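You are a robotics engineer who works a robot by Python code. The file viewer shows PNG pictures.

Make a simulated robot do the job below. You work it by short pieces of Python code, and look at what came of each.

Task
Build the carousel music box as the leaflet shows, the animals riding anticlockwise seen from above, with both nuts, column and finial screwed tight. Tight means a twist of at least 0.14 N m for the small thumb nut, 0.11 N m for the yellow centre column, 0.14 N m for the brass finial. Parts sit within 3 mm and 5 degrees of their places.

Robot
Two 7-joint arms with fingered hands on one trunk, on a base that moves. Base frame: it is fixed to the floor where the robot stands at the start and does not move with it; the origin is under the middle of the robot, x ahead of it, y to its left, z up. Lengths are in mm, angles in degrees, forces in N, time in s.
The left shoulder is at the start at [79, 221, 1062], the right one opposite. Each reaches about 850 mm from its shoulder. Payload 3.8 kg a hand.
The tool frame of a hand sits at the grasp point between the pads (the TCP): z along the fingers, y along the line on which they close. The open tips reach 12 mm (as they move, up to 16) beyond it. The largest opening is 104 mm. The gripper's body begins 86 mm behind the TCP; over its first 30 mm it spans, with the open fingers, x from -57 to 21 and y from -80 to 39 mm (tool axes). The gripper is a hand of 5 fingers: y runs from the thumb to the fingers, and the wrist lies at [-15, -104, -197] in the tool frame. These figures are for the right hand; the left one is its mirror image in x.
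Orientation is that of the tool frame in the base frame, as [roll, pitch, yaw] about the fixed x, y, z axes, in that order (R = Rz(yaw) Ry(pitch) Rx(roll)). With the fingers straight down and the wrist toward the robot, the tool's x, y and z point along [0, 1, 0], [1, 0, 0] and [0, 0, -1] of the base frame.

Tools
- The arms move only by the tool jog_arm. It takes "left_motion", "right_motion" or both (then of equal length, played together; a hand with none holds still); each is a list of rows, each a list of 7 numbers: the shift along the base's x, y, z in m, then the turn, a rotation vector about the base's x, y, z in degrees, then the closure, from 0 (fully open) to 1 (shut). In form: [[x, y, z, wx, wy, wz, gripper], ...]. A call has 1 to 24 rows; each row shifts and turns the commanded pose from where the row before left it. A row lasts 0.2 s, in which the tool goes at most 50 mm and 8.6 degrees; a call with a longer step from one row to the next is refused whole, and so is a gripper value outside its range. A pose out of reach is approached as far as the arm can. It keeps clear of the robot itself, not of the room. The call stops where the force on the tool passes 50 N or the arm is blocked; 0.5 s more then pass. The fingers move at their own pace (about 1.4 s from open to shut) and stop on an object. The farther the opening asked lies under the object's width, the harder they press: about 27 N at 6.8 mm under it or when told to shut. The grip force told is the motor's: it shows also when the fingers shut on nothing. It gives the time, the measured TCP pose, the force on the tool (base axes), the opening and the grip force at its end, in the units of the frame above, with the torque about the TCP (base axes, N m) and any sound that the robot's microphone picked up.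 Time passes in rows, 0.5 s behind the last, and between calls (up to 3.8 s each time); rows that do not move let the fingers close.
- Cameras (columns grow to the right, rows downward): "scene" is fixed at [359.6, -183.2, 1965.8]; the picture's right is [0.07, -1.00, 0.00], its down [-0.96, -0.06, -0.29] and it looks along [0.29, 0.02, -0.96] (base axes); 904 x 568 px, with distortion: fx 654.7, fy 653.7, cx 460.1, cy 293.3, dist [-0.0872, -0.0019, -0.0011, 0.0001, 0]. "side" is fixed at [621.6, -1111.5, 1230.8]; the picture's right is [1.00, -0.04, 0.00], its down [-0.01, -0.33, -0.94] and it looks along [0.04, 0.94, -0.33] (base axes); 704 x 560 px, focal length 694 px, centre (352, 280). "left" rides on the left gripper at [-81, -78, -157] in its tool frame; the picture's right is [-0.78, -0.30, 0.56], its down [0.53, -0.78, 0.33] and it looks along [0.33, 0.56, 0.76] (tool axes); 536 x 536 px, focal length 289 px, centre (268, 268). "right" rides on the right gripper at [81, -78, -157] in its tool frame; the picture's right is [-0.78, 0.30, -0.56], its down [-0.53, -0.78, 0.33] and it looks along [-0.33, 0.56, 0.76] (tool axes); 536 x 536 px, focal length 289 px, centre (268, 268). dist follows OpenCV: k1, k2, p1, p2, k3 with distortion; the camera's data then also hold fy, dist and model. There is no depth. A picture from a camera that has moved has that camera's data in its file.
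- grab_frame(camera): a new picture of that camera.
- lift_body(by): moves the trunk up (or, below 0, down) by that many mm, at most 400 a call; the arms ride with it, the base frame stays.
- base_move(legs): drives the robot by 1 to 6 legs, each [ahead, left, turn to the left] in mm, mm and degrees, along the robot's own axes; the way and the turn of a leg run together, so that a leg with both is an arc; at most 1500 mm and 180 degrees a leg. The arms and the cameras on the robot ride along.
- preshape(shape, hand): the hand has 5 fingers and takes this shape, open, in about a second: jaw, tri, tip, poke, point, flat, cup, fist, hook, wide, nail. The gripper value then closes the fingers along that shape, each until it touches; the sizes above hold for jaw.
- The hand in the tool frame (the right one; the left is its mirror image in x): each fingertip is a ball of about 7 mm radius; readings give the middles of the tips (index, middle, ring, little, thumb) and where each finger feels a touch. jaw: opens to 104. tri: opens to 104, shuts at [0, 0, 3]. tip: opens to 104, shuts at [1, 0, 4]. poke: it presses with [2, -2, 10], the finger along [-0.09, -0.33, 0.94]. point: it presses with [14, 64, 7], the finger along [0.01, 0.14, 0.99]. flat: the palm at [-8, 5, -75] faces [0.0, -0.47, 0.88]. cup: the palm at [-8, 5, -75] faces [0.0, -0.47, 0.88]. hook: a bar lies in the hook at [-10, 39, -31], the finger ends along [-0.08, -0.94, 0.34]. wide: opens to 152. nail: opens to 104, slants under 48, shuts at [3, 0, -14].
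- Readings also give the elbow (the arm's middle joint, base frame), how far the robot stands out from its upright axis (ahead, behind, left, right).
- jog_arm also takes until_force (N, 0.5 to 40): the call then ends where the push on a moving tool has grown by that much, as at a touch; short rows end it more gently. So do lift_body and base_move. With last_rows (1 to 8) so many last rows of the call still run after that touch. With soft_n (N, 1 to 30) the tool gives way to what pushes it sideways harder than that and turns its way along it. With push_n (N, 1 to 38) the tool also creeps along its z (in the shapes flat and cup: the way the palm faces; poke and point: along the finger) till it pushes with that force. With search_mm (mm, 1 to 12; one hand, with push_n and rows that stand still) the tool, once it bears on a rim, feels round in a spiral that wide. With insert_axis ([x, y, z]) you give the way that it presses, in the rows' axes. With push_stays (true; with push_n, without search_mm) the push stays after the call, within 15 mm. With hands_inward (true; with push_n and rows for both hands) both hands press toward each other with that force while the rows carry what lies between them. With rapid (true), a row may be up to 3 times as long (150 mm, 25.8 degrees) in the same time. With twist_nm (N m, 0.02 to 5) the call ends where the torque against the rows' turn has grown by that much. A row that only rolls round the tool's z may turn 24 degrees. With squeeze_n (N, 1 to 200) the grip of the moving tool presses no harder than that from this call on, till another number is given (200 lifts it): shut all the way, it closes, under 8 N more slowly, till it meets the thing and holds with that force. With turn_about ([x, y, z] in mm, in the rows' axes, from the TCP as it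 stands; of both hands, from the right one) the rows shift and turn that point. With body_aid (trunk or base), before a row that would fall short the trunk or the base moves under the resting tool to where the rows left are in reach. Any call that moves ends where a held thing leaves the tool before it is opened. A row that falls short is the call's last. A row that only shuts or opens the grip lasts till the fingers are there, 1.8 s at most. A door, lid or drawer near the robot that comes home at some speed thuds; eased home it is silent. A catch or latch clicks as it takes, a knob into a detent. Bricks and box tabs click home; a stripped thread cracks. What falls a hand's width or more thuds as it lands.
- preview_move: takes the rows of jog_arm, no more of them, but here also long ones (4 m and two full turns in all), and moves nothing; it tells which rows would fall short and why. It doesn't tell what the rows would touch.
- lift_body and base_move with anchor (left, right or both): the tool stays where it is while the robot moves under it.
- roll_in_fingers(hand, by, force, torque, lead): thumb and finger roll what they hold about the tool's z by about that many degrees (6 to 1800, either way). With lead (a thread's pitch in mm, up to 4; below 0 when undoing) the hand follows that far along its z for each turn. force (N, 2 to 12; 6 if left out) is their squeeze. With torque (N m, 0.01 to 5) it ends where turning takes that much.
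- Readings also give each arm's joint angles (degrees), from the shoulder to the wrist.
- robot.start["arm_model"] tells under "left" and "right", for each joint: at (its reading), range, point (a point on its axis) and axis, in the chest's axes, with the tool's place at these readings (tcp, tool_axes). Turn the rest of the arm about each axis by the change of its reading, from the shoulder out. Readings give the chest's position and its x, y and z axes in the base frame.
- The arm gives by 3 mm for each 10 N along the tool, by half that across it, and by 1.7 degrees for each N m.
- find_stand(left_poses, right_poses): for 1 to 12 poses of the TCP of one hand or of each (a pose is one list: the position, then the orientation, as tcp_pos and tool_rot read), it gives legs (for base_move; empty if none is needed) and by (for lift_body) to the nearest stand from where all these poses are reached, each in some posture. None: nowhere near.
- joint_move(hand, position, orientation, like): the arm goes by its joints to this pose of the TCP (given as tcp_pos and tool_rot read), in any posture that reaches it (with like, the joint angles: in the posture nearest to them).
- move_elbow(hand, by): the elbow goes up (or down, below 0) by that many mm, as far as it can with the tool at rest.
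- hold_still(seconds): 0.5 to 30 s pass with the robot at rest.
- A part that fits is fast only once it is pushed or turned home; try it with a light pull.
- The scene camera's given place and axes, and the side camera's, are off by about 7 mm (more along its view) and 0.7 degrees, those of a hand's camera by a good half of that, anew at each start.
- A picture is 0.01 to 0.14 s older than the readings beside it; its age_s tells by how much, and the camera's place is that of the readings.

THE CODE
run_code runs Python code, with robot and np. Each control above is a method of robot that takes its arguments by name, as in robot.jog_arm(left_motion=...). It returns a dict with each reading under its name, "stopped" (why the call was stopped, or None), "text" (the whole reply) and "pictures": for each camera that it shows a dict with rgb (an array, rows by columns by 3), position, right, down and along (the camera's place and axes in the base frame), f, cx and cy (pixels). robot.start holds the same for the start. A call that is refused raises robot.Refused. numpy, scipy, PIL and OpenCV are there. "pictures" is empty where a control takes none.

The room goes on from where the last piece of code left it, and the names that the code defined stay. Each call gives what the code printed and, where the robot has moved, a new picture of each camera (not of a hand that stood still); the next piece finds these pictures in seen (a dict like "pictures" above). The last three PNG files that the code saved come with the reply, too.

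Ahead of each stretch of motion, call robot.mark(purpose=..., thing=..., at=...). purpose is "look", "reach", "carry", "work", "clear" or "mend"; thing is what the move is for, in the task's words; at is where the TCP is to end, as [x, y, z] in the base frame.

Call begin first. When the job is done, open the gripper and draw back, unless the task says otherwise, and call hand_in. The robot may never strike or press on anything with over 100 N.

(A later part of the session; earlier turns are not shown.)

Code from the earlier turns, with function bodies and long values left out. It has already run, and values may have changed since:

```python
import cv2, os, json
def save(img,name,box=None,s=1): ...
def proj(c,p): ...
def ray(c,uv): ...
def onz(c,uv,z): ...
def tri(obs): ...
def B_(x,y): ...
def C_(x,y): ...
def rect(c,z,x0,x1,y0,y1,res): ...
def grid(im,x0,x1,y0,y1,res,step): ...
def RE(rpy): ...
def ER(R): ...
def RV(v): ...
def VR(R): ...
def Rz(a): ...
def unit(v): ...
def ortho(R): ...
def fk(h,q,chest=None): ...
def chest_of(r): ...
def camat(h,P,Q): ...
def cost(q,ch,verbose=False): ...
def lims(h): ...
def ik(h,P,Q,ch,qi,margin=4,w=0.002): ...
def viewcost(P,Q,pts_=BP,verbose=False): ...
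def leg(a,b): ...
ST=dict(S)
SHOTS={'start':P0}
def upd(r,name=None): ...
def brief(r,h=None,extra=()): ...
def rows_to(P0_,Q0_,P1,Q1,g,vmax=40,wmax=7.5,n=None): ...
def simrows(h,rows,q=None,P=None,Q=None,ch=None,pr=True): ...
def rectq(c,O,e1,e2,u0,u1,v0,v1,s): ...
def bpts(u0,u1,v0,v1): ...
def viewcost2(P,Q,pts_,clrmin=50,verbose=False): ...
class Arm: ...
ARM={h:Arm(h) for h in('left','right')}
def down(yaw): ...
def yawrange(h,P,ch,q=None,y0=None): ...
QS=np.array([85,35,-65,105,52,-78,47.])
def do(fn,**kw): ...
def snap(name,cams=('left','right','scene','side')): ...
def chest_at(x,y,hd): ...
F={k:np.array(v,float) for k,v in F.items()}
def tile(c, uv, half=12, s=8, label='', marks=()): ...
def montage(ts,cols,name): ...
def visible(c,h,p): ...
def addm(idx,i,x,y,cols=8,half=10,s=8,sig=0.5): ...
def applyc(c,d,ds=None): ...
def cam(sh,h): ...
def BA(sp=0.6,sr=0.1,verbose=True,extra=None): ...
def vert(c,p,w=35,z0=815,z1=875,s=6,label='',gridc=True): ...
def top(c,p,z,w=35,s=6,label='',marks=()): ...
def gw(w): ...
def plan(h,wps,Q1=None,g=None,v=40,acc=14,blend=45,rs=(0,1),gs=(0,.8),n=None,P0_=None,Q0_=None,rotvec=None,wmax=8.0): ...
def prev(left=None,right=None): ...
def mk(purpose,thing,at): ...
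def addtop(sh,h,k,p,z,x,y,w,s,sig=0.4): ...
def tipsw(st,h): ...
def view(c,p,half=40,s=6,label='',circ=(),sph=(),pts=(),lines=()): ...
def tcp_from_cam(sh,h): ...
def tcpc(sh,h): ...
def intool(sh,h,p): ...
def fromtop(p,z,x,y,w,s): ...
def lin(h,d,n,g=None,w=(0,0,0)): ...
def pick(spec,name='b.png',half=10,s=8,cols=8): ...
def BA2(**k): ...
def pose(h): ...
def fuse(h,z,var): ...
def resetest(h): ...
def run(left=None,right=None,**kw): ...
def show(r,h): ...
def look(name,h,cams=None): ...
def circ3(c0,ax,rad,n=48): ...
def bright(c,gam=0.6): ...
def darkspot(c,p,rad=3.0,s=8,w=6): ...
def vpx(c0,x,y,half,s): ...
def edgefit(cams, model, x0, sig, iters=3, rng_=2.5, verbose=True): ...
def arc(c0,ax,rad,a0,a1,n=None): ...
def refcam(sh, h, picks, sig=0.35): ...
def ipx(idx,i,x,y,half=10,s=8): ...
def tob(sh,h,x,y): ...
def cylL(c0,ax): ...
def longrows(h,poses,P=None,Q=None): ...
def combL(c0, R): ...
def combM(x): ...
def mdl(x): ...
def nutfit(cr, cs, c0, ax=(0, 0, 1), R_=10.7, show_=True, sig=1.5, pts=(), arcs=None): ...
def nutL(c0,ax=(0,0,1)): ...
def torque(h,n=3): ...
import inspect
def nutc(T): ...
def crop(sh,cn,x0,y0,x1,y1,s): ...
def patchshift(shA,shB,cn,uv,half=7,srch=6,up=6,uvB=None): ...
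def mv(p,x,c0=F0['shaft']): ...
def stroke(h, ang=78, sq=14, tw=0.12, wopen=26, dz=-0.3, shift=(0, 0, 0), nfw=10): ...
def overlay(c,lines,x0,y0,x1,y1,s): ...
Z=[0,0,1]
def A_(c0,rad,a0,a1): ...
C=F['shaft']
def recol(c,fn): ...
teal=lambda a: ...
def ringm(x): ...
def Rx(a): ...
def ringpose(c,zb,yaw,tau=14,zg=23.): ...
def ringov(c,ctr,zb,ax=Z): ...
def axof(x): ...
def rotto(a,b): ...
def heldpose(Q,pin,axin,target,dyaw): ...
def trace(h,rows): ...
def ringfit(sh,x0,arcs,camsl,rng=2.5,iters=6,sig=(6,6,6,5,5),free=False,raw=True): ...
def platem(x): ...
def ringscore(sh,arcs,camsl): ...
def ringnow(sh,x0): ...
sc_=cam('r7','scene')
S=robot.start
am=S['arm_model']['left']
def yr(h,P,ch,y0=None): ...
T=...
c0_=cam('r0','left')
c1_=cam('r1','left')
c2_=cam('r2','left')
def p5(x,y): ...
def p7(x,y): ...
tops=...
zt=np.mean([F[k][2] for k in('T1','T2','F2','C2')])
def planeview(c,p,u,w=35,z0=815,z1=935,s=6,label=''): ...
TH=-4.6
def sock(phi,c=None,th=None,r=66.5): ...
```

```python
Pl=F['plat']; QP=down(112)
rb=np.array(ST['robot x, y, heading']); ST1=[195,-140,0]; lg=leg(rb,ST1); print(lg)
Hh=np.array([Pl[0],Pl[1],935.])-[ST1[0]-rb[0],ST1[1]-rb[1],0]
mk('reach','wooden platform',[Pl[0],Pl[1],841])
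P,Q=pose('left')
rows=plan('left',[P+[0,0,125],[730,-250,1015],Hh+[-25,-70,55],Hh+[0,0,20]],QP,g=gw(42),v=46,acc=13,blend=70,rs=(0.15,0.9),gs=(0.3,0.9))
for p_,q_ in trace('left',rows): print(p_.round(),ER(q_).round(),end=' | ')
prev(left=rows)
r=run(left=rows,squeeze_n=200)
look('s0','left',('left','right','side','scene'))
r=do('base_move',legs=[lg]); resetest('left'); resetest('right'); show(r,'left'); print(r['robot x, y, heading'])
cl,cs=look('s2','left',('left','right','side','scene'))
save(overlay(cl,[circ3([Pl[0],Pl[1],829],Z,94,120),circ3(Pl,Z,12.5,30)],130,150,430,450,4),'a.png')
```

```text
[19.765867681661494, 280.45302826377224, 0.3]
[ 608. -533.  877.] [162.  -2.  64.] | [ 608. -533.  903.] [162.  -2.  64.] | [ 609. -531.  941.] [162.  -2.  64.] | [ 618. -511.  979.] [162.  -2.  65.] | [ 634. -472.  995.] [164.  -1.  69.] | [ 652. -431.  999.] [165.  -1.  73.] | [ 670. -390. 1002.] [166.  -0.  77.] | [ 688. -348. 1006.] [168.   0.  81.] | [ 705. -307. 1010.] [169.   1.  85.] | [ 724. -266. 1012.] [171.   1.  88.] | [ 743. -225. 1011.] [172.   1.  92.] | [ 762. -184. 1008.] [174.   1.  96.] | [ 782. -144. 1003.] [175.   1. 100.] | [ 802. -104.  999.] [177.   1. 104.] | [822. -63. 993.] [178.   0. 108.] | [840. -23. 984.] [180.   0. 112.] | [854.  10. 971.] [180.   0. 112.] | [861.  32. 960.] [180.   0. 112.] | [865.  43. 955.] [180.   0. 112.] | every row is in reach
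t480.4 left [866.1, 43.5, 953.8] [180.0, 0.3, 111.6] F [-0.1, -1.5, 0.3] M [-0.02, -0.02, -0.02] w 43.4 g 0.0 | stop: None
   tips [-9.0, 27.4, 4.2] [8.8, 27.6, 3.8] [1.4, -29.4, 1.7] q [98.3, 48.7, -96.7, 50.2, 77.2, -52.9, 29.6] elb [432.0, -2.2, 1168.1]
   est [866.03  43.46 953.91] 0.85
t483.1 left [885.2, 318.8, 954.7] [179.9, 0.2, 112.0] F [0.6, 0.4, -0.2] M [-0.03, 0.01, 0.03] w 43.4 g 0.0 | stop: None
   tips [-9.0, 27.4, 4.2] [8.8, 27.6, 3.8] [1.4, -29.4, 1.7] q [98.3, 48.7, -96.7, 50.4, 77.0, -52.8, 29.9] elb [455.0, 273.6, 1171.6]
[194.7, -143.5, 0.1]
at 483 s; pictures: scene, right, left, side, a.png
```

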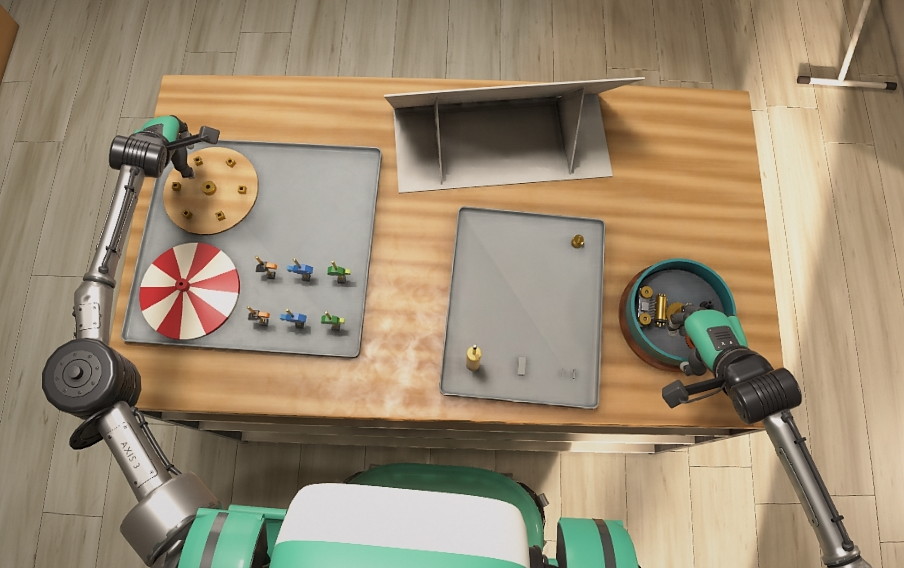

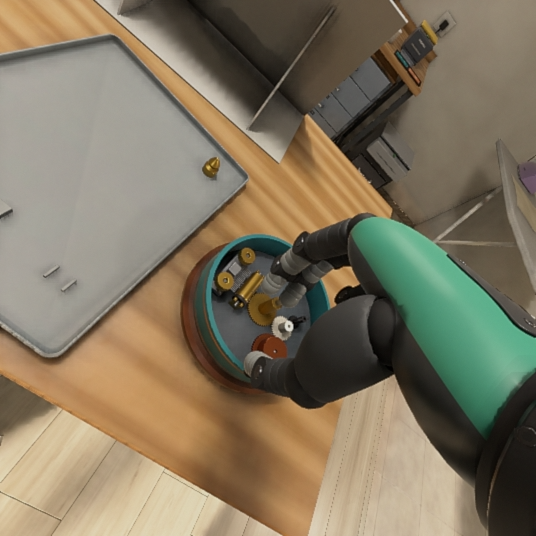

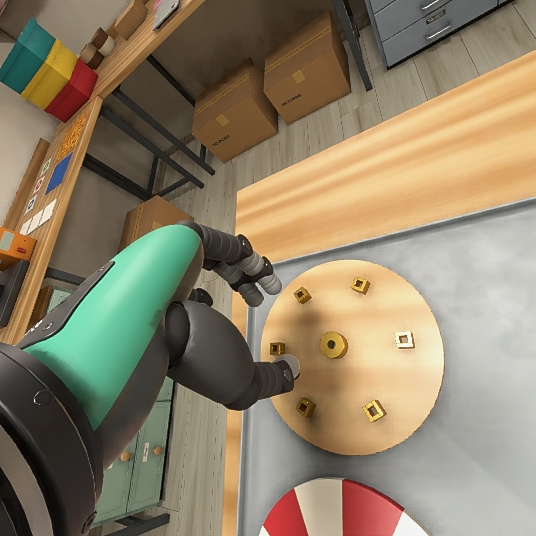

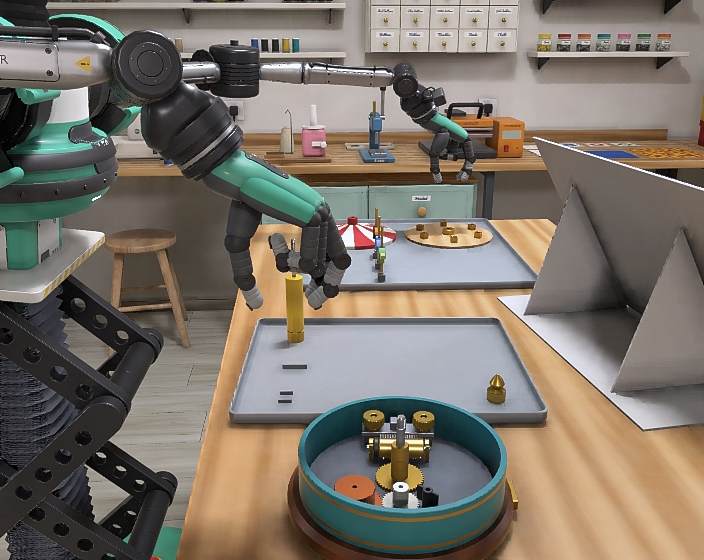

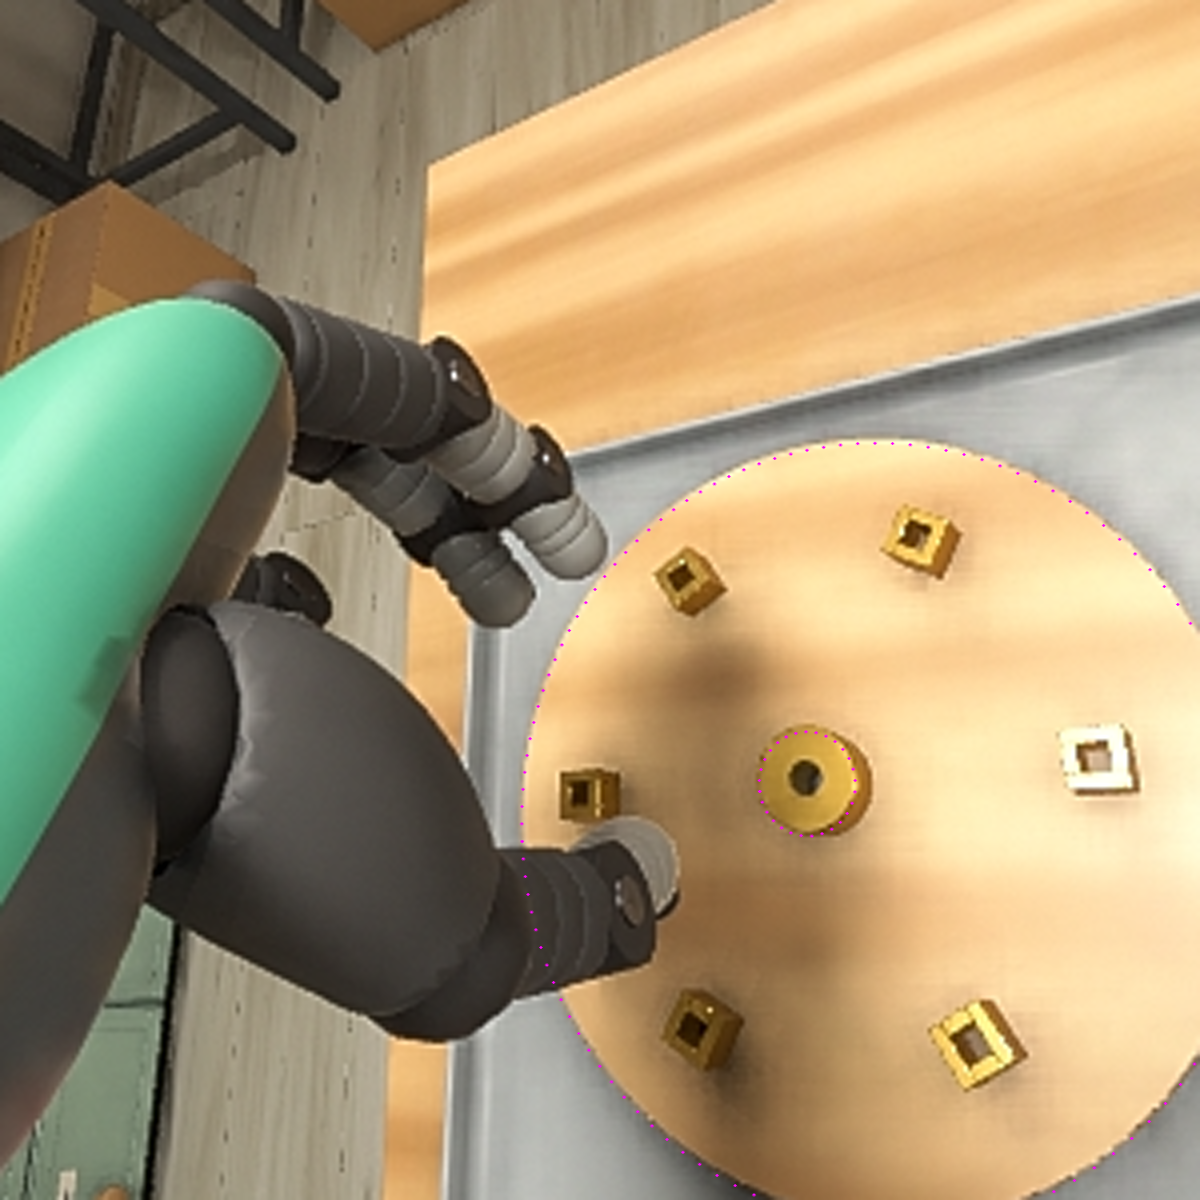

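```python
def o4(x_,y_,x0=130,y0=150,s=4): return (x0+x_/s-0.5,y0+y_/s-0.5)
hp=onz(cl,o4(806,777),840.7); print(hp)
so=[onz(cl,o4(*p),840.7) for p in[(680,577),(575,793),(692,1029),(968,1047),(1095,759),(913,535)]]
for p in so: d=p-hp; print(np.hypot(*d[:2]).round(2),np.degrees(np.arctan2(d[1],d[0])).round(1))
xd=edgefit([cl],lambda x:[(0,A_([x[0],x[1],829],x[2],-60,100)),(0,A_([x[0],x[1],829],x[2],140,200))],np.array([hp[0],hp[1],94.]),[2,2,2],iters=4,rng_=2)
montage([top(cl,hp,840.7,20,12,'hub',[(hp,12.5),(hp,4.25)]),top(cl,so[4],840.7,20,12,'socket'),top(cl,so[3],840.7,20,12,'socket'),vert(cl,so[1],20,815,855,12,'sock far')],4,'a.png')
c0_=cam('s0','left'); save(cv2.resize(c0_['rgb'][250:536,100:536],None,fx=3.5,fy=3.5,interpolation=cv2.INTER_CUBIC),'b.png')
```

```text
[887.13 323.28 840.7 ]
66.28 30.5
67.8 90.0
66.32 150.1
66.55 -150.8
66.27 -90.4
65.91 -29.4
fit [886.93 323.38  93.97] +- [0.08 0.13 0.07] med res 0.10463323271397368
at 483 s; pictures: a.png, b.png
```

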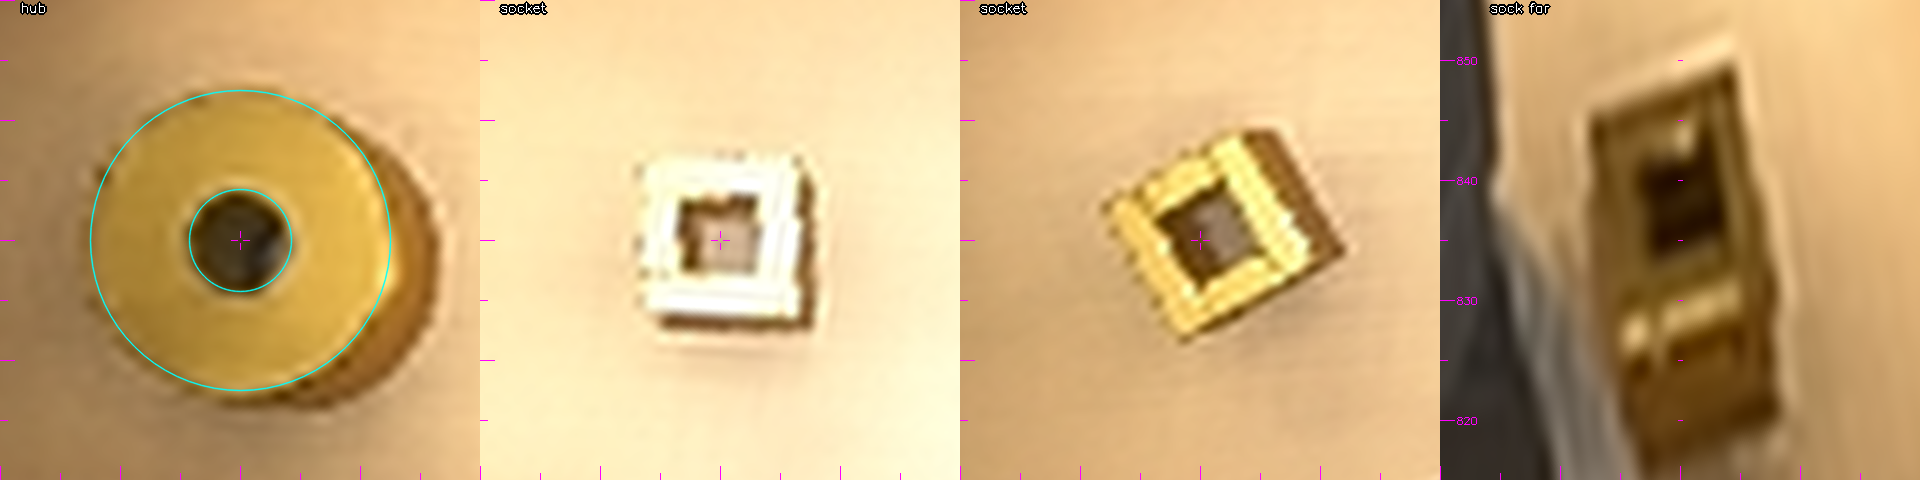

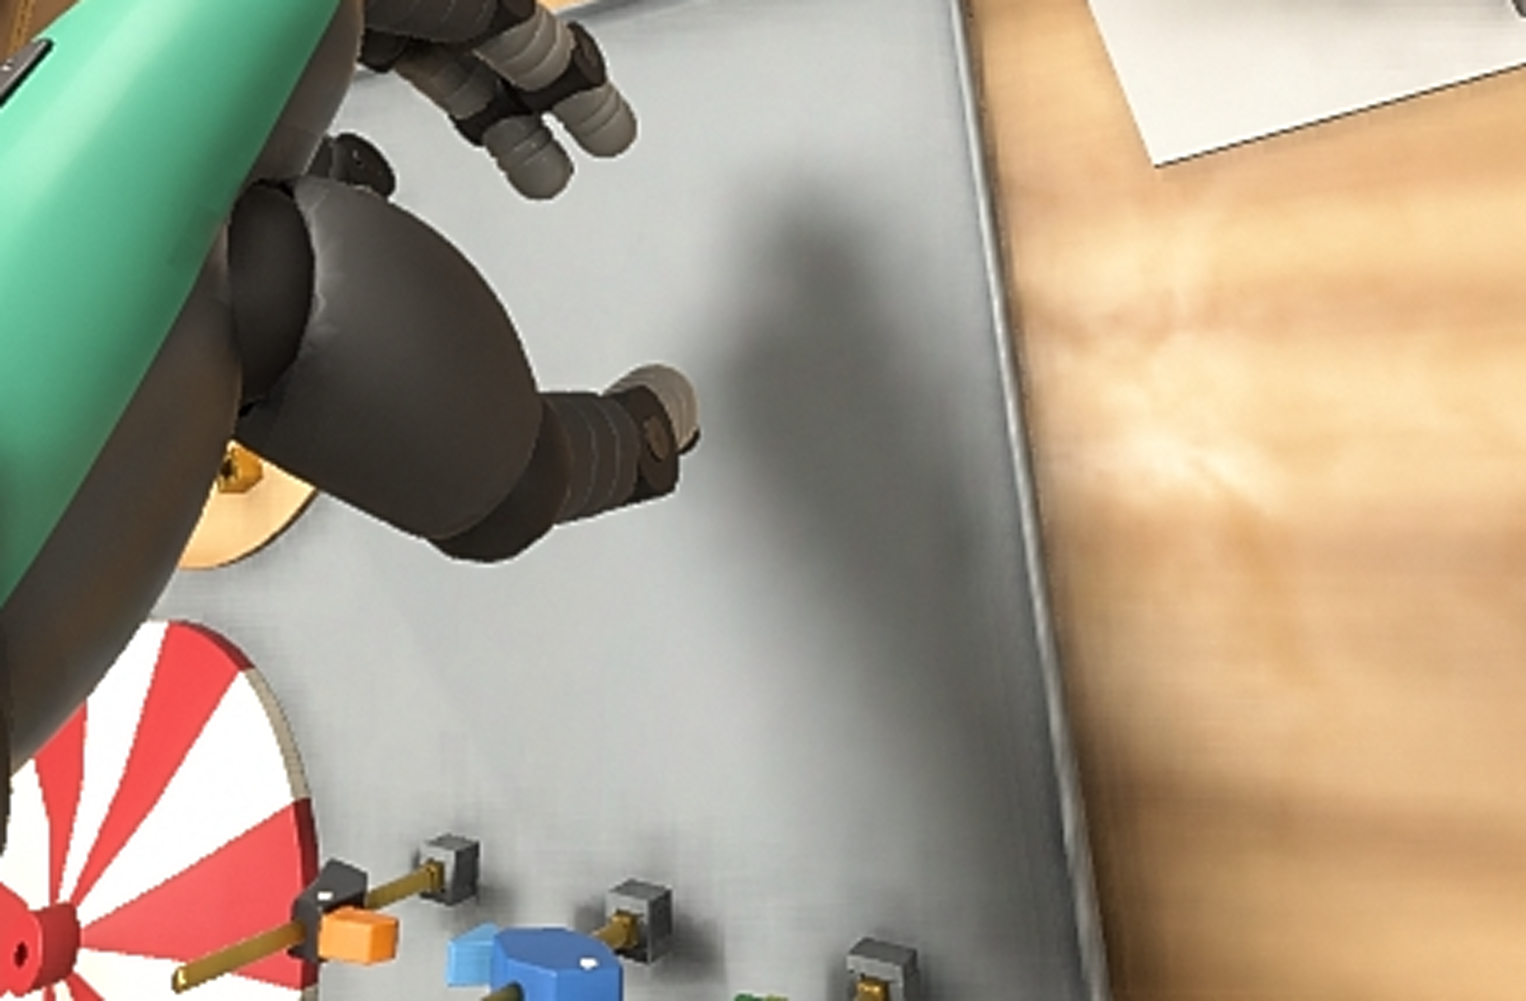

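```python
HP=np.array([887.0,323.3,840.7]); QP=down(112)@Rx(-2.5)
G=HP+[0,0,-3.0]-QP@np.array([0,1.0,3.1]); print(G)
mk('reach','wooden platform',G)
r=run(left=plan('left',[G+[0,0,50],G+[0,0,8]],QP,g=gw(38),v=28,acc=10,blend=20,rs=(0,.6)))
cl,cs=look('s3','left'); hp=darkspot(cl,HP,4.0); print(hp,intool('s3','left',hp))
P,Q=pose('left'); G=np.r_[hp[:2],837.7]-Q@np.array([0,1.0,3.1]); d=G-P; print(d)
if np.linalg.norm(d[:2])<3:
    r=run(left=lin('left',[d[0],d[1],-3],1)+lin('left',[0,0,d[2]+3-1.5],5),until_force=2.5)
cl,cs=look('s4','left')
montage([view(cam('s3','left'),HP,50,5,'hub',circ=[(HP,13)],pts=[hp]),view(cl,HP,50,5,'hub',circ=[(np.r_[hp[:2],840.7],13)],pts=[hp])],2,'a.png')
```

```text
[885.95 322.88 840.75]
t484.6 left [885.7, 325.0, 848.2] [177.6, 0.1, 111.9] F [1.3, -0.3, -0.5] M [0.01, 0.01, 0.04] w 39.3 g 0.1 | stop: None
   tips [-9.0, 26.0, 3.8] [9.3, 25.2, 4.2] [0.1, -27.3, 2.8] q [86.2, 46.1, -96.1, 45.6, 73.1, -39.5, 33.5] elb [458.2, 263.1, 1126.8]
   est [885.84 323.83 848.51] 0.6
[886.26 322.76 840.7 ] [-1.26 -0.27  7.17]
[-0.55 -1.59 -7.11]
t486.3 left [885.0, 322.4, 842.6] [177.6, 0.1, 111.9] F [1.1, 0.9, 0.9] M [-0.04, 0.04, -0.02] w 38.3 g 0.1 | stop: stopped in row 6 (left hand): the force on the tool changed by as much as was asked; the commanded pose now lies on the row's line, as far along as the tool got
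   tips [-9.0, 26.0, 3.8] [9.3, 25.2, 4.2] [0.1, -27.3, 2.8] q [85.7, 46.0, -96.0, 46.0, 72.4, -39.2, 34.5] elb [457.3, 264.7, 1121.4]
   * left_touch : [None, None, None, None, [-4.5, -29.9, 12.5]]
   est [885.  322.4 842.6] 0.89
at 486 s; pictures: scene, left, side, a.png
```

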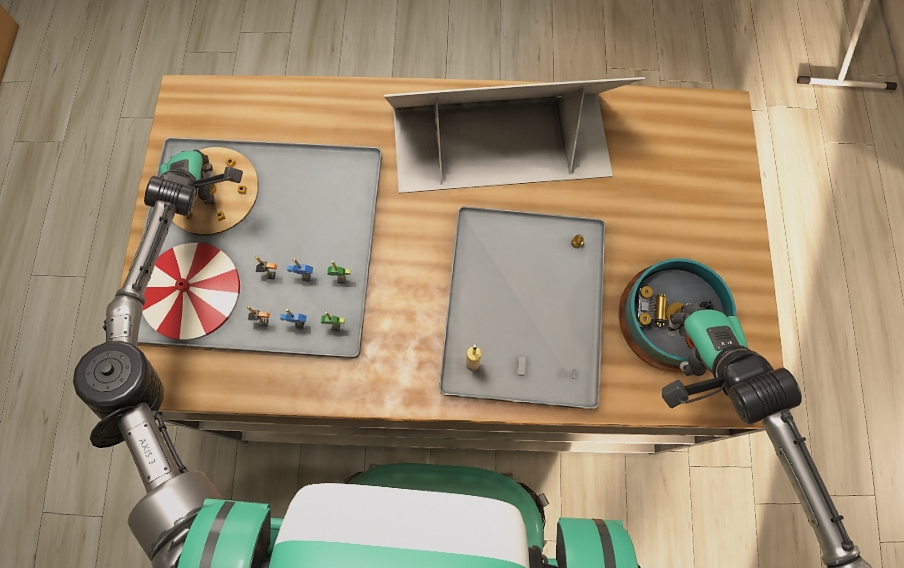

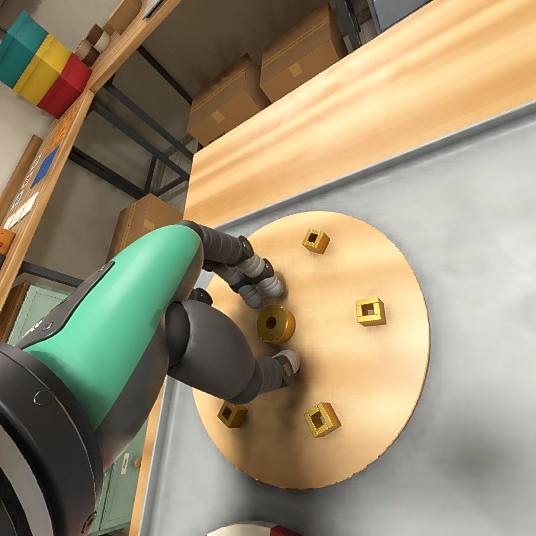

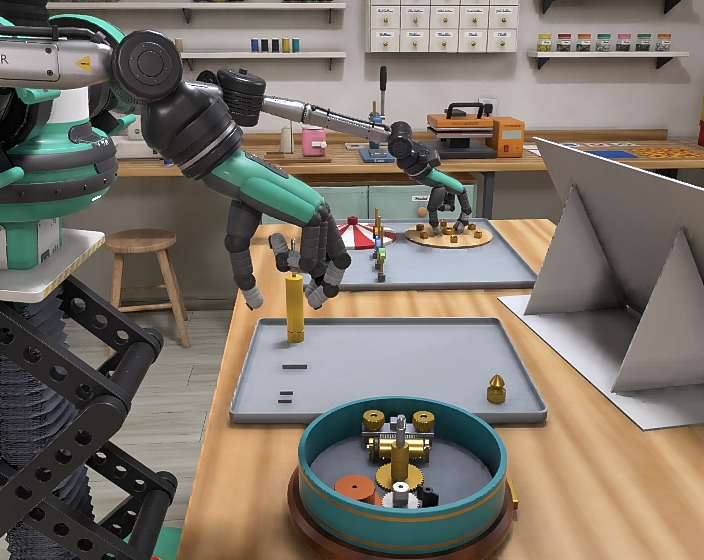

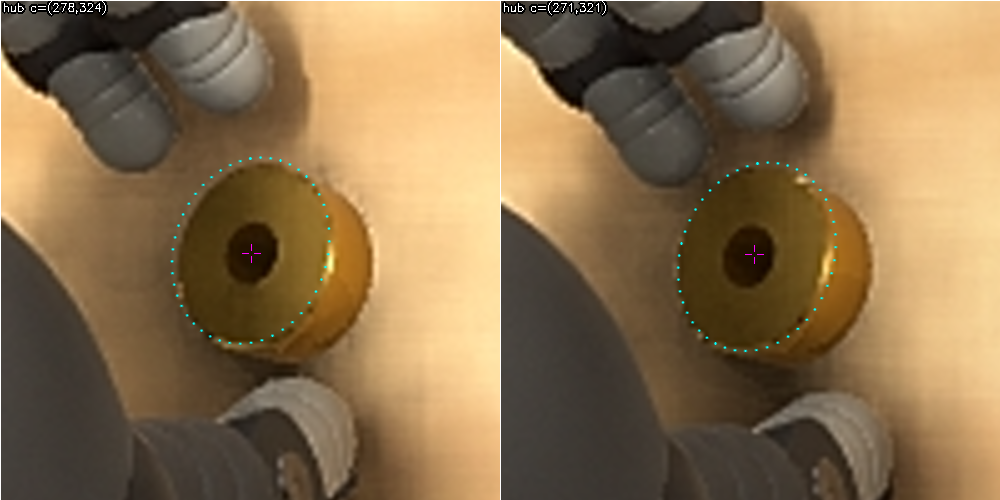

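```python
P,Q=pose('left'); w=VR(down(112)@Q.T); print(w)
r=run(left=lin('left',[0,0,-0.8],3,g=gw(29),w=w)+lin('left',[0,0,0],1,g=gw(29)))
r=run(left=lin('left',[0,0,-2.0],3),until_force=2.5)
r=run(left=[[0,0,0,0,0,0,1.0]]*3,squeeze_n=13)
cl,cs=look('s5','left'); hp=darkspot(cl,HP,4.0); print(hp,intool('s5','left',hp))
montage([view(cl,HP,50,8,'hub',circ=[(np.r_[hp[:2],840.7],13)],pts=[hp])],1,'a.png')
```

```text
[-0.8   2.26  0.1 ]
t487.6 left [884.4, 321.7, 843.4] [179.9, 0.0, 111.9] F [0.0, 0.9, 1.0] M [-0.03, 0.02, 0.03] w 29.2 g 1.5 | stop: None
   tips [-8.1, 21.4, 3.7] [8.8, 21.3, 3.3] [0.4, -17.4, 1.8] q [85.4, 43.7, -94.7, 41.6, 76.0, -41.4, 29.6] elb [462.9, 256.8, 1119.3]
   est [884.62 321.83 842.56] 0.53
t488.4 left [884.4, 321.5, 843.2] [180.0, 0.0, 111.9] F [-0.5, 0.6, 0.3] M [0.04, 0.01, 0.01] w 28.8 g 0.2 | stop: stopped in row 2 (left hand): the held thing left the tool; the commanded pose is now the measured one
   tips [-8.7, 21.0, 3.6] [9.1, 22.2, 4.0] [0.2, -22.0, 3.1] q [85.4, 43.7, -94.7, 41.6, 76.0, -41.4, 29.5] elb [462.9, 256.8, 1119.3]
   est [884.4 321.5 843.2] 0.89
t489.7 left [884.4, 321.6, 843.1] [180.0, 0.0, 111.9] F [-0.2, -0.6, 0.0] M [-0.01, -0.01, 0.01] w 19.3 g 9.3 | stop: None
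   tips [-9.1, 16.6, 3.6] [8.3, 16.9, 3.8] [-0.3, -17.4, 3.4] q [85.4, 43.7, -94.7, 41.6, 76.1, -41.4, 29.5] elb [462.9, 256.8, 1119.3]
   * left_mean force : [0.13, 0.0, 0.27]
   * left_touch : [[-6.3, 12.7, 3.4], [6.0, 13.0, 3.6], None, None, [-0.1, -11.4, 3.1]]
   est [884.4 321.5 843.2] 0.89
[885.63 323.02 840.7 ] [0.51 0.87 1.36]
at 490 s; pictures: scene, left, side, a.png
```

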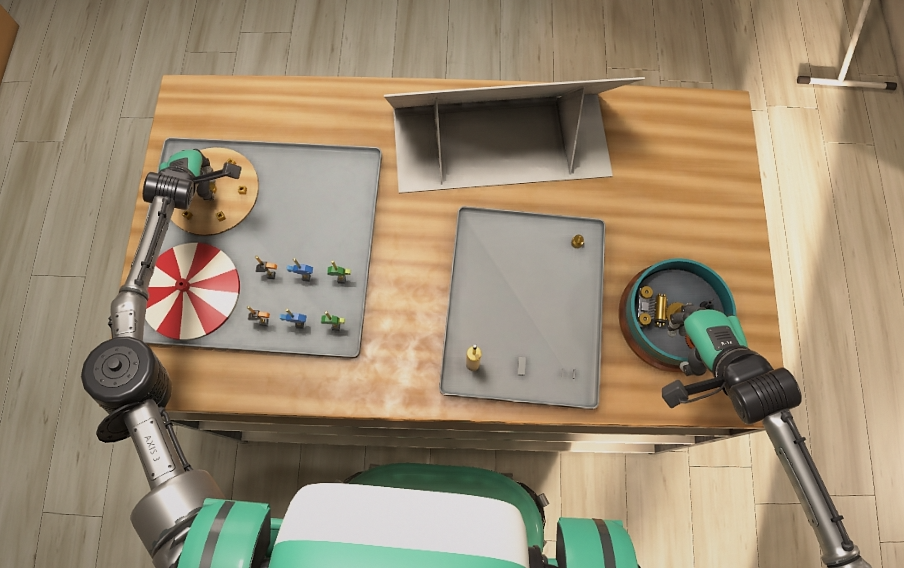

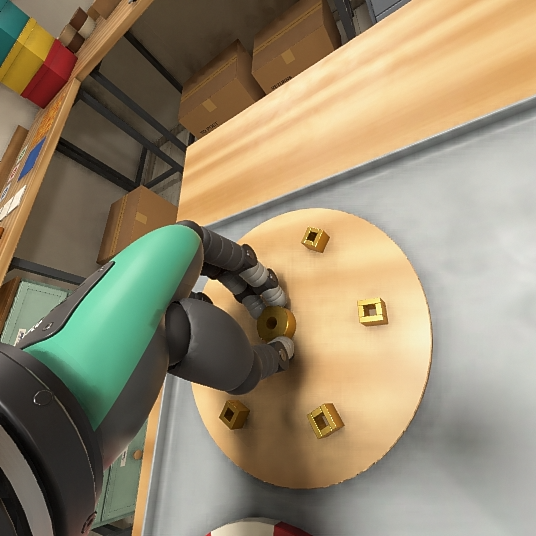

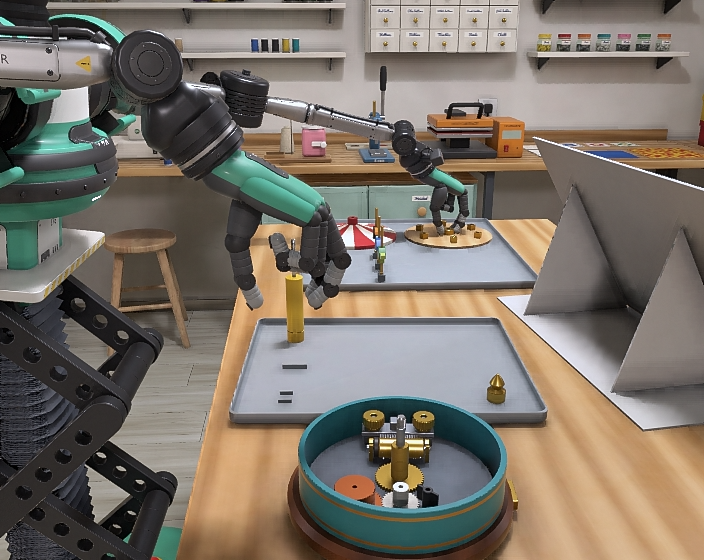

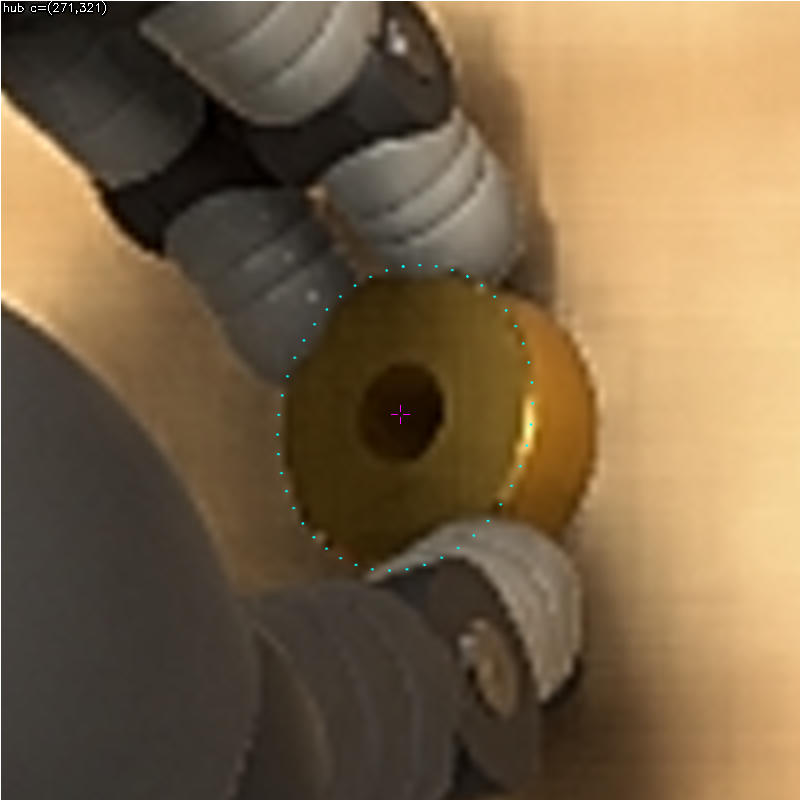

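```python
mk('mend','wooden platform: take the hub deeper',[884.6,321.8,840])
r=run(left=[[0,0,0,0,0,0,gw(28)]])
r=run(left=lin('left',[0,0,-4.0],5),until_force=2.5)
r=run(left=[[0,0,0,0,0,0,1.0]]*3,squeeze_n=14)
cl,cs=look('s6','left'); hp=darkspot(cl,HP,4.0); print(hp,intool('s6','left',hp))
montage([view(cl,HP,50,8,'hub',circ=[(np.r_[hp[:2],840.7],13)],pts=[hp])],1,'a.png')
```

```text
t490.8 left [884.5, 321.4, 843.3] [179.9, 0.0, 111.9] F [0.1, 1.0, 0.7] M [0.02, 0.0, 0.01] w 26.4 g 0.0 | stop: None
   tips [-8.8, 20.3, 3.9] [9.0, 20.6, 4.3] [0.1, -21.0, 3.5] q [85.4, 43.7, -94.7, 41.6, 76.0, -41.4, 29.5] elb [462.9, 256.8, 1119.3]
   * left_mean force : [0.1, -0.01, 0.21]
   est [885.01 322.22 842.06] 0.63
t492.2 left [884.6, 321.4, 843.2] [180.0, 0.0, 111.9] F [-0.4, -0.3, 0.7] M [-0.01, 0.03, -0.02] w 27.3 g 0.0 | stop: stopped in row 4 (left hand): the force on the tool changed by as much as was asked; the commanded pose now lies on the row's line, as far along as the tool got
   tips [-8.8, 20.3, 3.9] [9.0, 20.6, 4.3] [0.1, -21.0, 3.5] q [85.3, 43.6, -94.5, 41.3, 76.1, -41.5, 29.3] elb [463.8, 255.2, 1118.0]
   * left_touch : [None, None, None, None, [-3.9, -24.4, 12.3]]
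   est [884.6 321.4 843.2] 0.89
t493.3 left [886.7, 322.2, 841.7] [180.0, 0.0, 111.9] F [-0.8, -0.2, 0.5] M [0.01, -0.02, 0.01] w 19.6 g 13.9 | stop: None
   tips [-8.7, 15.8, 4.0] [9.0, 15.4, 4.5] [0.4, -16.7, 3.4] q [85.3, 43.6, -94.5, 41.3, 76.0, -41.4, 29.4] elb [463.8, 255.2, 1118.0]
   * left_mean force : [-0.09, -0.05, 0.93]
   * left_touch : [[-5.4, 12.5, 5.0], [7.6, 12.3, 3.7], None, None, [0.3, -12.8, 3.2]]
   est [884.6 321.4 843.2] 0.89
[885.44 323.31 840.7 ] [1.1  0.69 1.17]
at 493 s; pictures: scene, side, a.png
```

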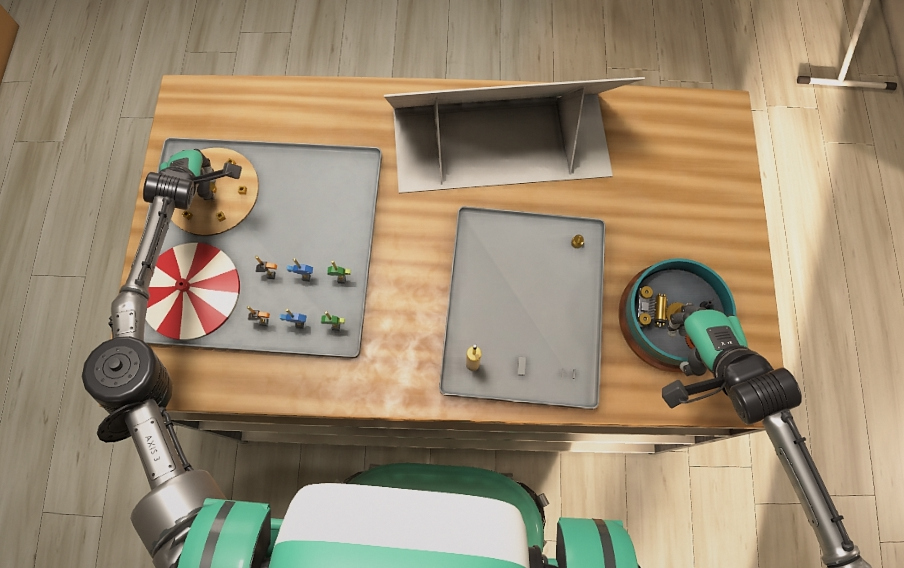

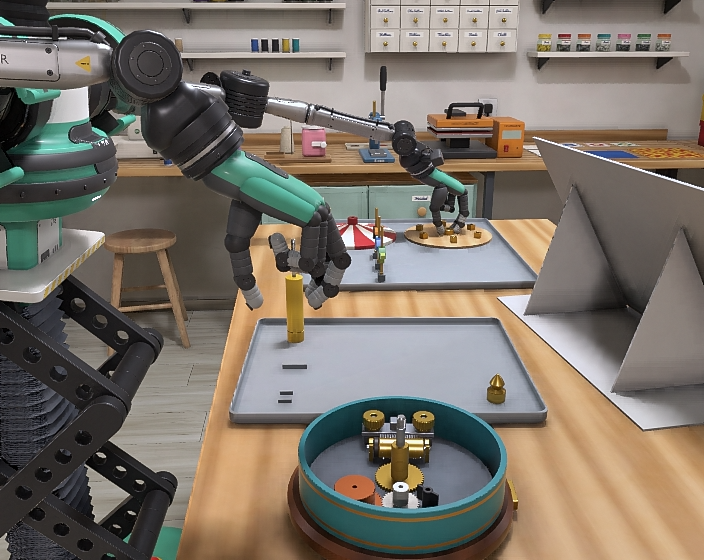

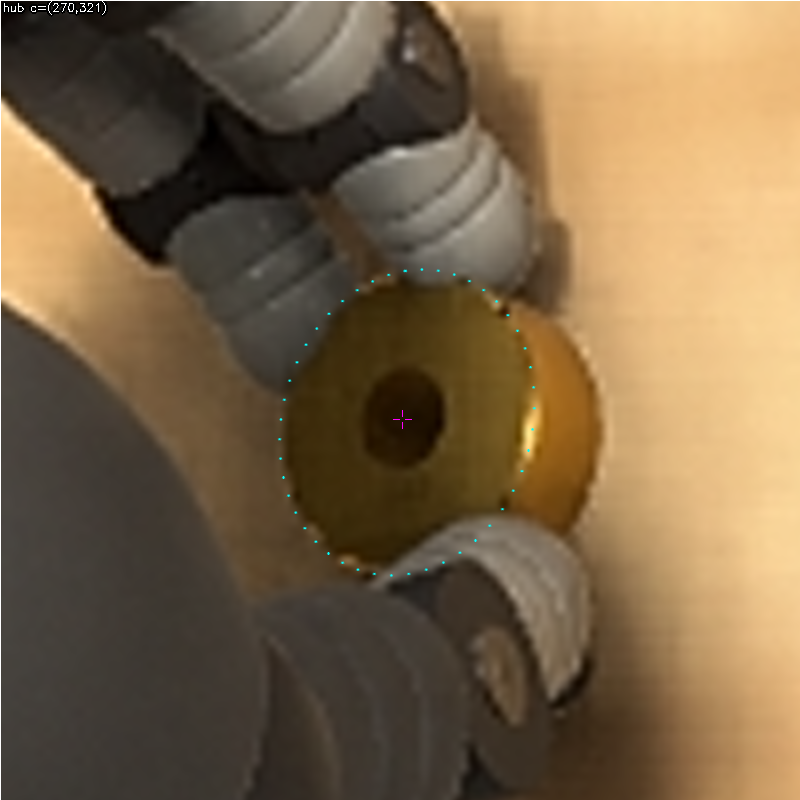

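```python
mk('carry','wooden platform onto the centre shaft',[689,-570,899])
r=run(left=lin('left',[0,0,3],1)+lin('left',[0,0,22],3)+lin('left',[0,0,0],2)); print(r.get('left_mean force'))
cl,cs=look('s7','left')
def platfit(sh,x0,arcs,camsl,rng=2.5,iters=5,R=94.0,sig=(4,4,4,4,4)):
    cc=[cam(sh,k) for k in camsl]
    def m(x):
        ax=axof(x); c0=np.array(x[:3]); o=[]
        for ci,e,a0,a1 in arcs:
            cen,rr={'t':(c0,R),'b':(c0-6*ax,R),'h':(c0+11.7*ax,4.2)}[e]
            o.append((ci,arc(cen,ax,rr,a0,a1,n=max(6,int(abs(a1-a0)/(3 if e!='h' else 15))))))
        return o
    return edgefit(cc,m,np.array(x0,float),sig,iters=iters,rng_=rng),m,cc
parcs=[(0,'t',-100,25),(0,'t',150,200),(0,'h',0,360)]
for sh in('s6','s7'):
    P,Q=tcpc(sh,'left'); x,m,cc=platfit(sh,np.r_[P+Q@[1.1,0.7,12.9],0,0],parcs,['left'],rng=3,iters=6); print(sh,Q.T@(x[:3]-P),Q.T@axof(x))
save(overlay(cl,[L for i,L in m(x)],150,180,470,500,3),'a.png')
```

```text
t494.6 left [885.3, 322.7, 867.6] [179.9, 0.0, 111.9] F [0.0, -0.3, -1.4] M [0.01, 0.01, 0.01] w 19.4 g 14.0 | stop: None
   tips [-8.7, 15.8, 4.0] [9.0, 15.4, 4.5] [0.4, -16.7, 3.4] q [87.7, 45.6, -93.8, 44.7, 74.9, -44.3, 30.1] elb [459.7, 262.2, 1130.2]
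   * left_mean force : [-0.24, -0.05, -1.35]
   * left_touch : [[-6.5, 11.2, 4.0], [6.4, 12.0, 3.6], None, None, [1.5, -12.1, 2.9]]
   est [885.24 322.27 867.13] 0.54
[-0.24, -0.05, -1.35]
fit [885.51 323.23 828.9    0.07   0.01] +- [0.07 0.08 0.11 0.1  0.2 ] med res 0.10179461156184916
s6 [ 1.    0.71 12.97] [-0.  0. -1.]
fit [885.11 323.18 854.15   0.35   0.17] +- [0.07 0.07 0.11 0.1  0.21] med res 0.1071776613445866
s7 [ 0.9   0.48 12.91] [ 0.    0.01 -1.  ]
at 495 s; pictures: scene, left, side, a.png
```

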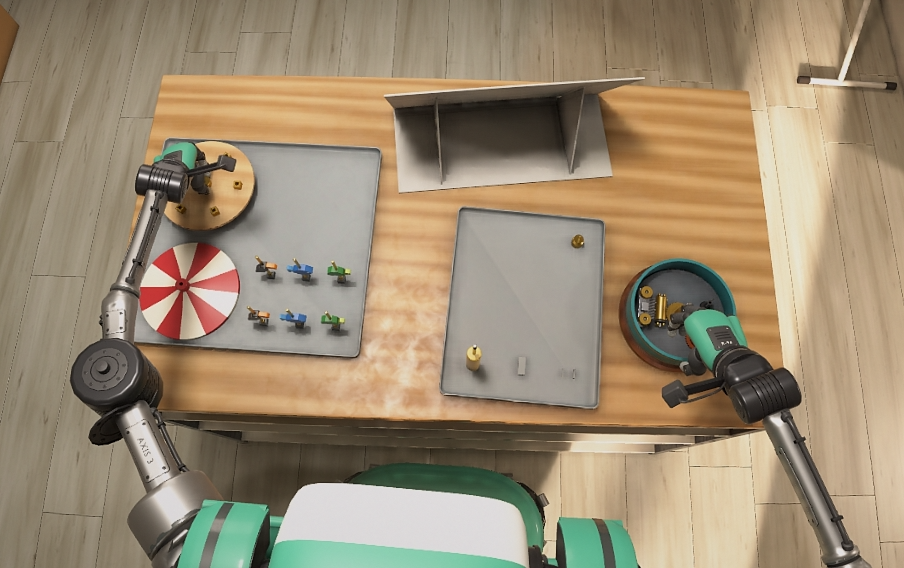

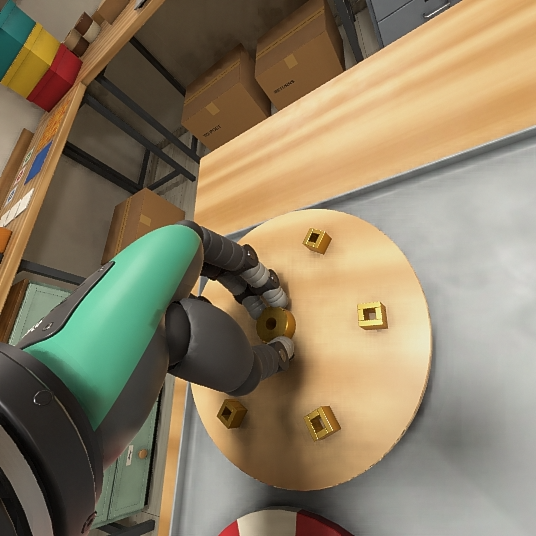

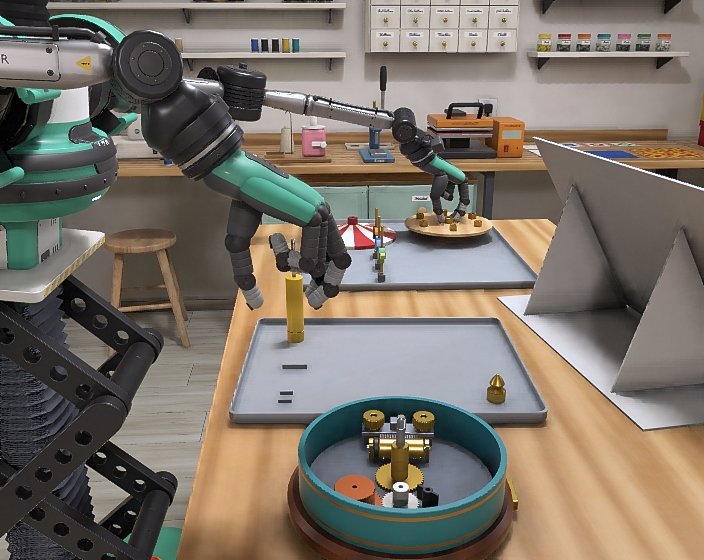

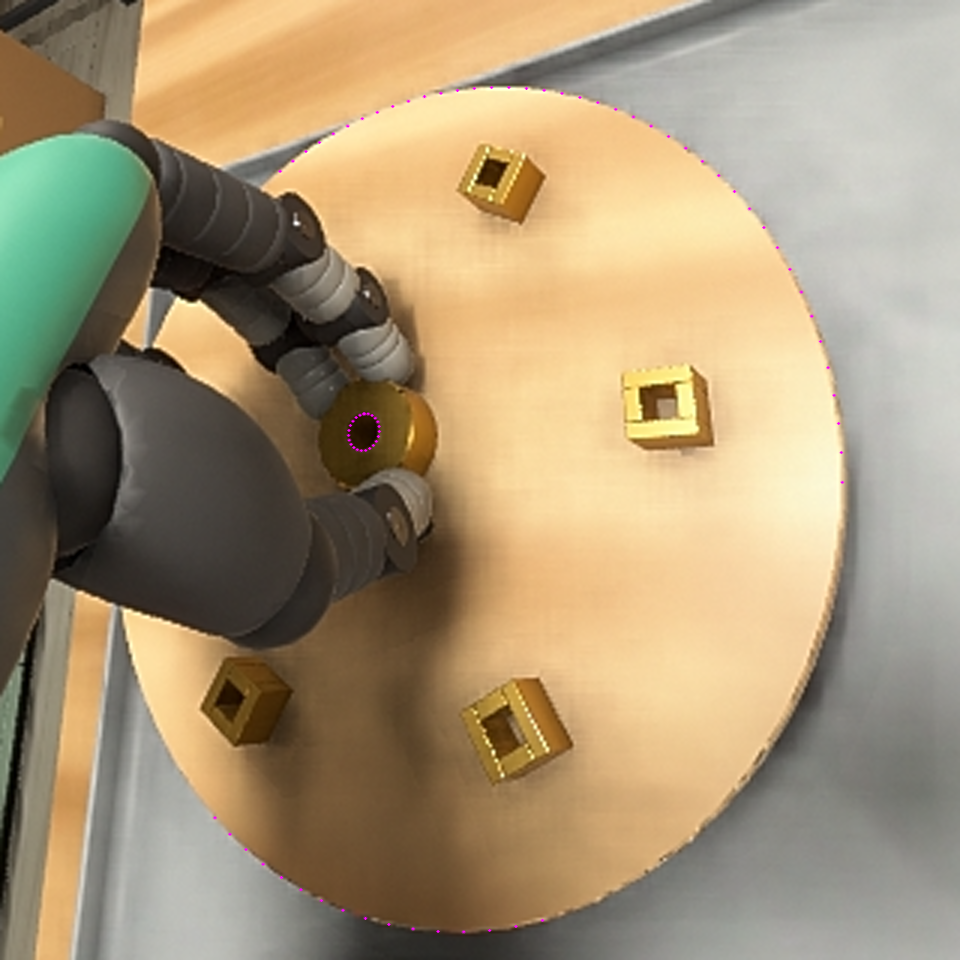

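```python
P,Q=tcpc('s7','left'); pin=Q.T@(x[:3]-P); pax=Q.T@axof(x)
rb=np.array(ST['robot x, y, heading']); ST2=[185,-365,-10]; lg=leg(rb,ST2); print(lg)
rel=Rz(-ST2[2])@np.array([C[0]-ST2[0],C[1]-ST2[1],0]); H=Rz(rb[2])@rel+[rb[0],rb[1],975]
QH=down(48.7-ST2[2]+rb[2]); print(H)
P,Q=pose('left')
rows=plan('left',[P+[0,0,105],[790,80,985],[745,-130,985],H],QH,v=40,acc=9,blend=80,rs=(0.1,0.95))
for p_,q_ in trace('left',rows): print(p_.round(),end=' ')
prev(left=rows)
r=run(left=rows)
look('s8','left')
if not r['stopped']:
    r=do('base_move',legs=[lg]); resetest('left'); resetest('right'); show(r,'left'); show(r,'right'); print(r['robot x, y, heading'])
cl,cs=look('s9','left',('left','right','side','scene'))
```

```text
[9.452212243765898, -221.69817154928475, -10.1]
[ 726.77 -256.81  975.  ]
[885. 322. 876.] [885. 322. 893.] [885. 322. 920.] [880. 309. 952.] [868. 278. 971.] [854. 242. 976.] [839. 206. 978.] [825. 170. 980.] [811. 133. 982.] [798.  96. 983.] [787.  59. 984.] [778.  21. 985.] [769. -17. 985.] [761. -55. 985.] [753. -93. 985.] [ 746. -132.  983.] [ 740. -170.  981.] [ 734. -205.  979.] [ 731. -231.  977.] [ 728. -248.  976.] [ 727. -257.  975.] every row is in reach
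t499.3 left [727.2, -255.5, 974.1] [-179.8, 0.2, 58.9] F [-0.1, 0.7, 0.5] M [-0.03, -0.04, 0.01] w 19.4 g 13.5 | stop: None
   tips [-8.5, 15.1, 4.3] [9.0, 15.4, 4.5] [0.4, -16.7, 3.4] q [99.8, 14.6, -92.6, 89.1, 65.4, -62.4, 50.6] elb [529.5, 118.4, 1178.1]
   * left_touch : [[-6.2, 11.6, 4.0], [7.2, 13.4, 4.4], None, None, [0.9, -12.2, 2.4]]
   est [ 727.15 -255.64  974.2 ] 0.84
t501.3 left [688.7, -567.4, 975.4] [-179.9, 0.2, 48.8] F [-0.1, -0.3, -2.4] M [-0.01, -0.04, 0.02] w 19.4 g 14.8 | stop: None
   tips [-8.5, 15.1, 4.3] [9.0, 15.4, 4.5] [0.4, -16.7, 3.4] q [99.8, 14.5, -92.7, 89.0, 65.3, -62.4, 50.7] elb [556.2, -164.9, 1181.3]
   * left_touch : [[-6.2, 12.0, 4.3], [6.5, 13.2, 3.5], None, None, [0.9, -11.8, 2.1]]
t501.3 right [504.7, -801.4, 1010.7] [-179.9, 0.3, 90.1] F [0.5, -0.3, -0.7] M [-0.04, 0.0, 0.01] w 37.7 g 0.0 | stop: None
   tips [9.6, 26.7, 3.9] [-9.8, 27.0, 4.2] [0.6, -26.7, 2.7] q [65.8, 112.3, -56.8, 131.6, 91.5, -49.7, 15.9] elb [74.7, -859.3, 1226.1]
[187.8, -368.9, -10.2]
at 501 s; pictures: scene, right, left, side
```

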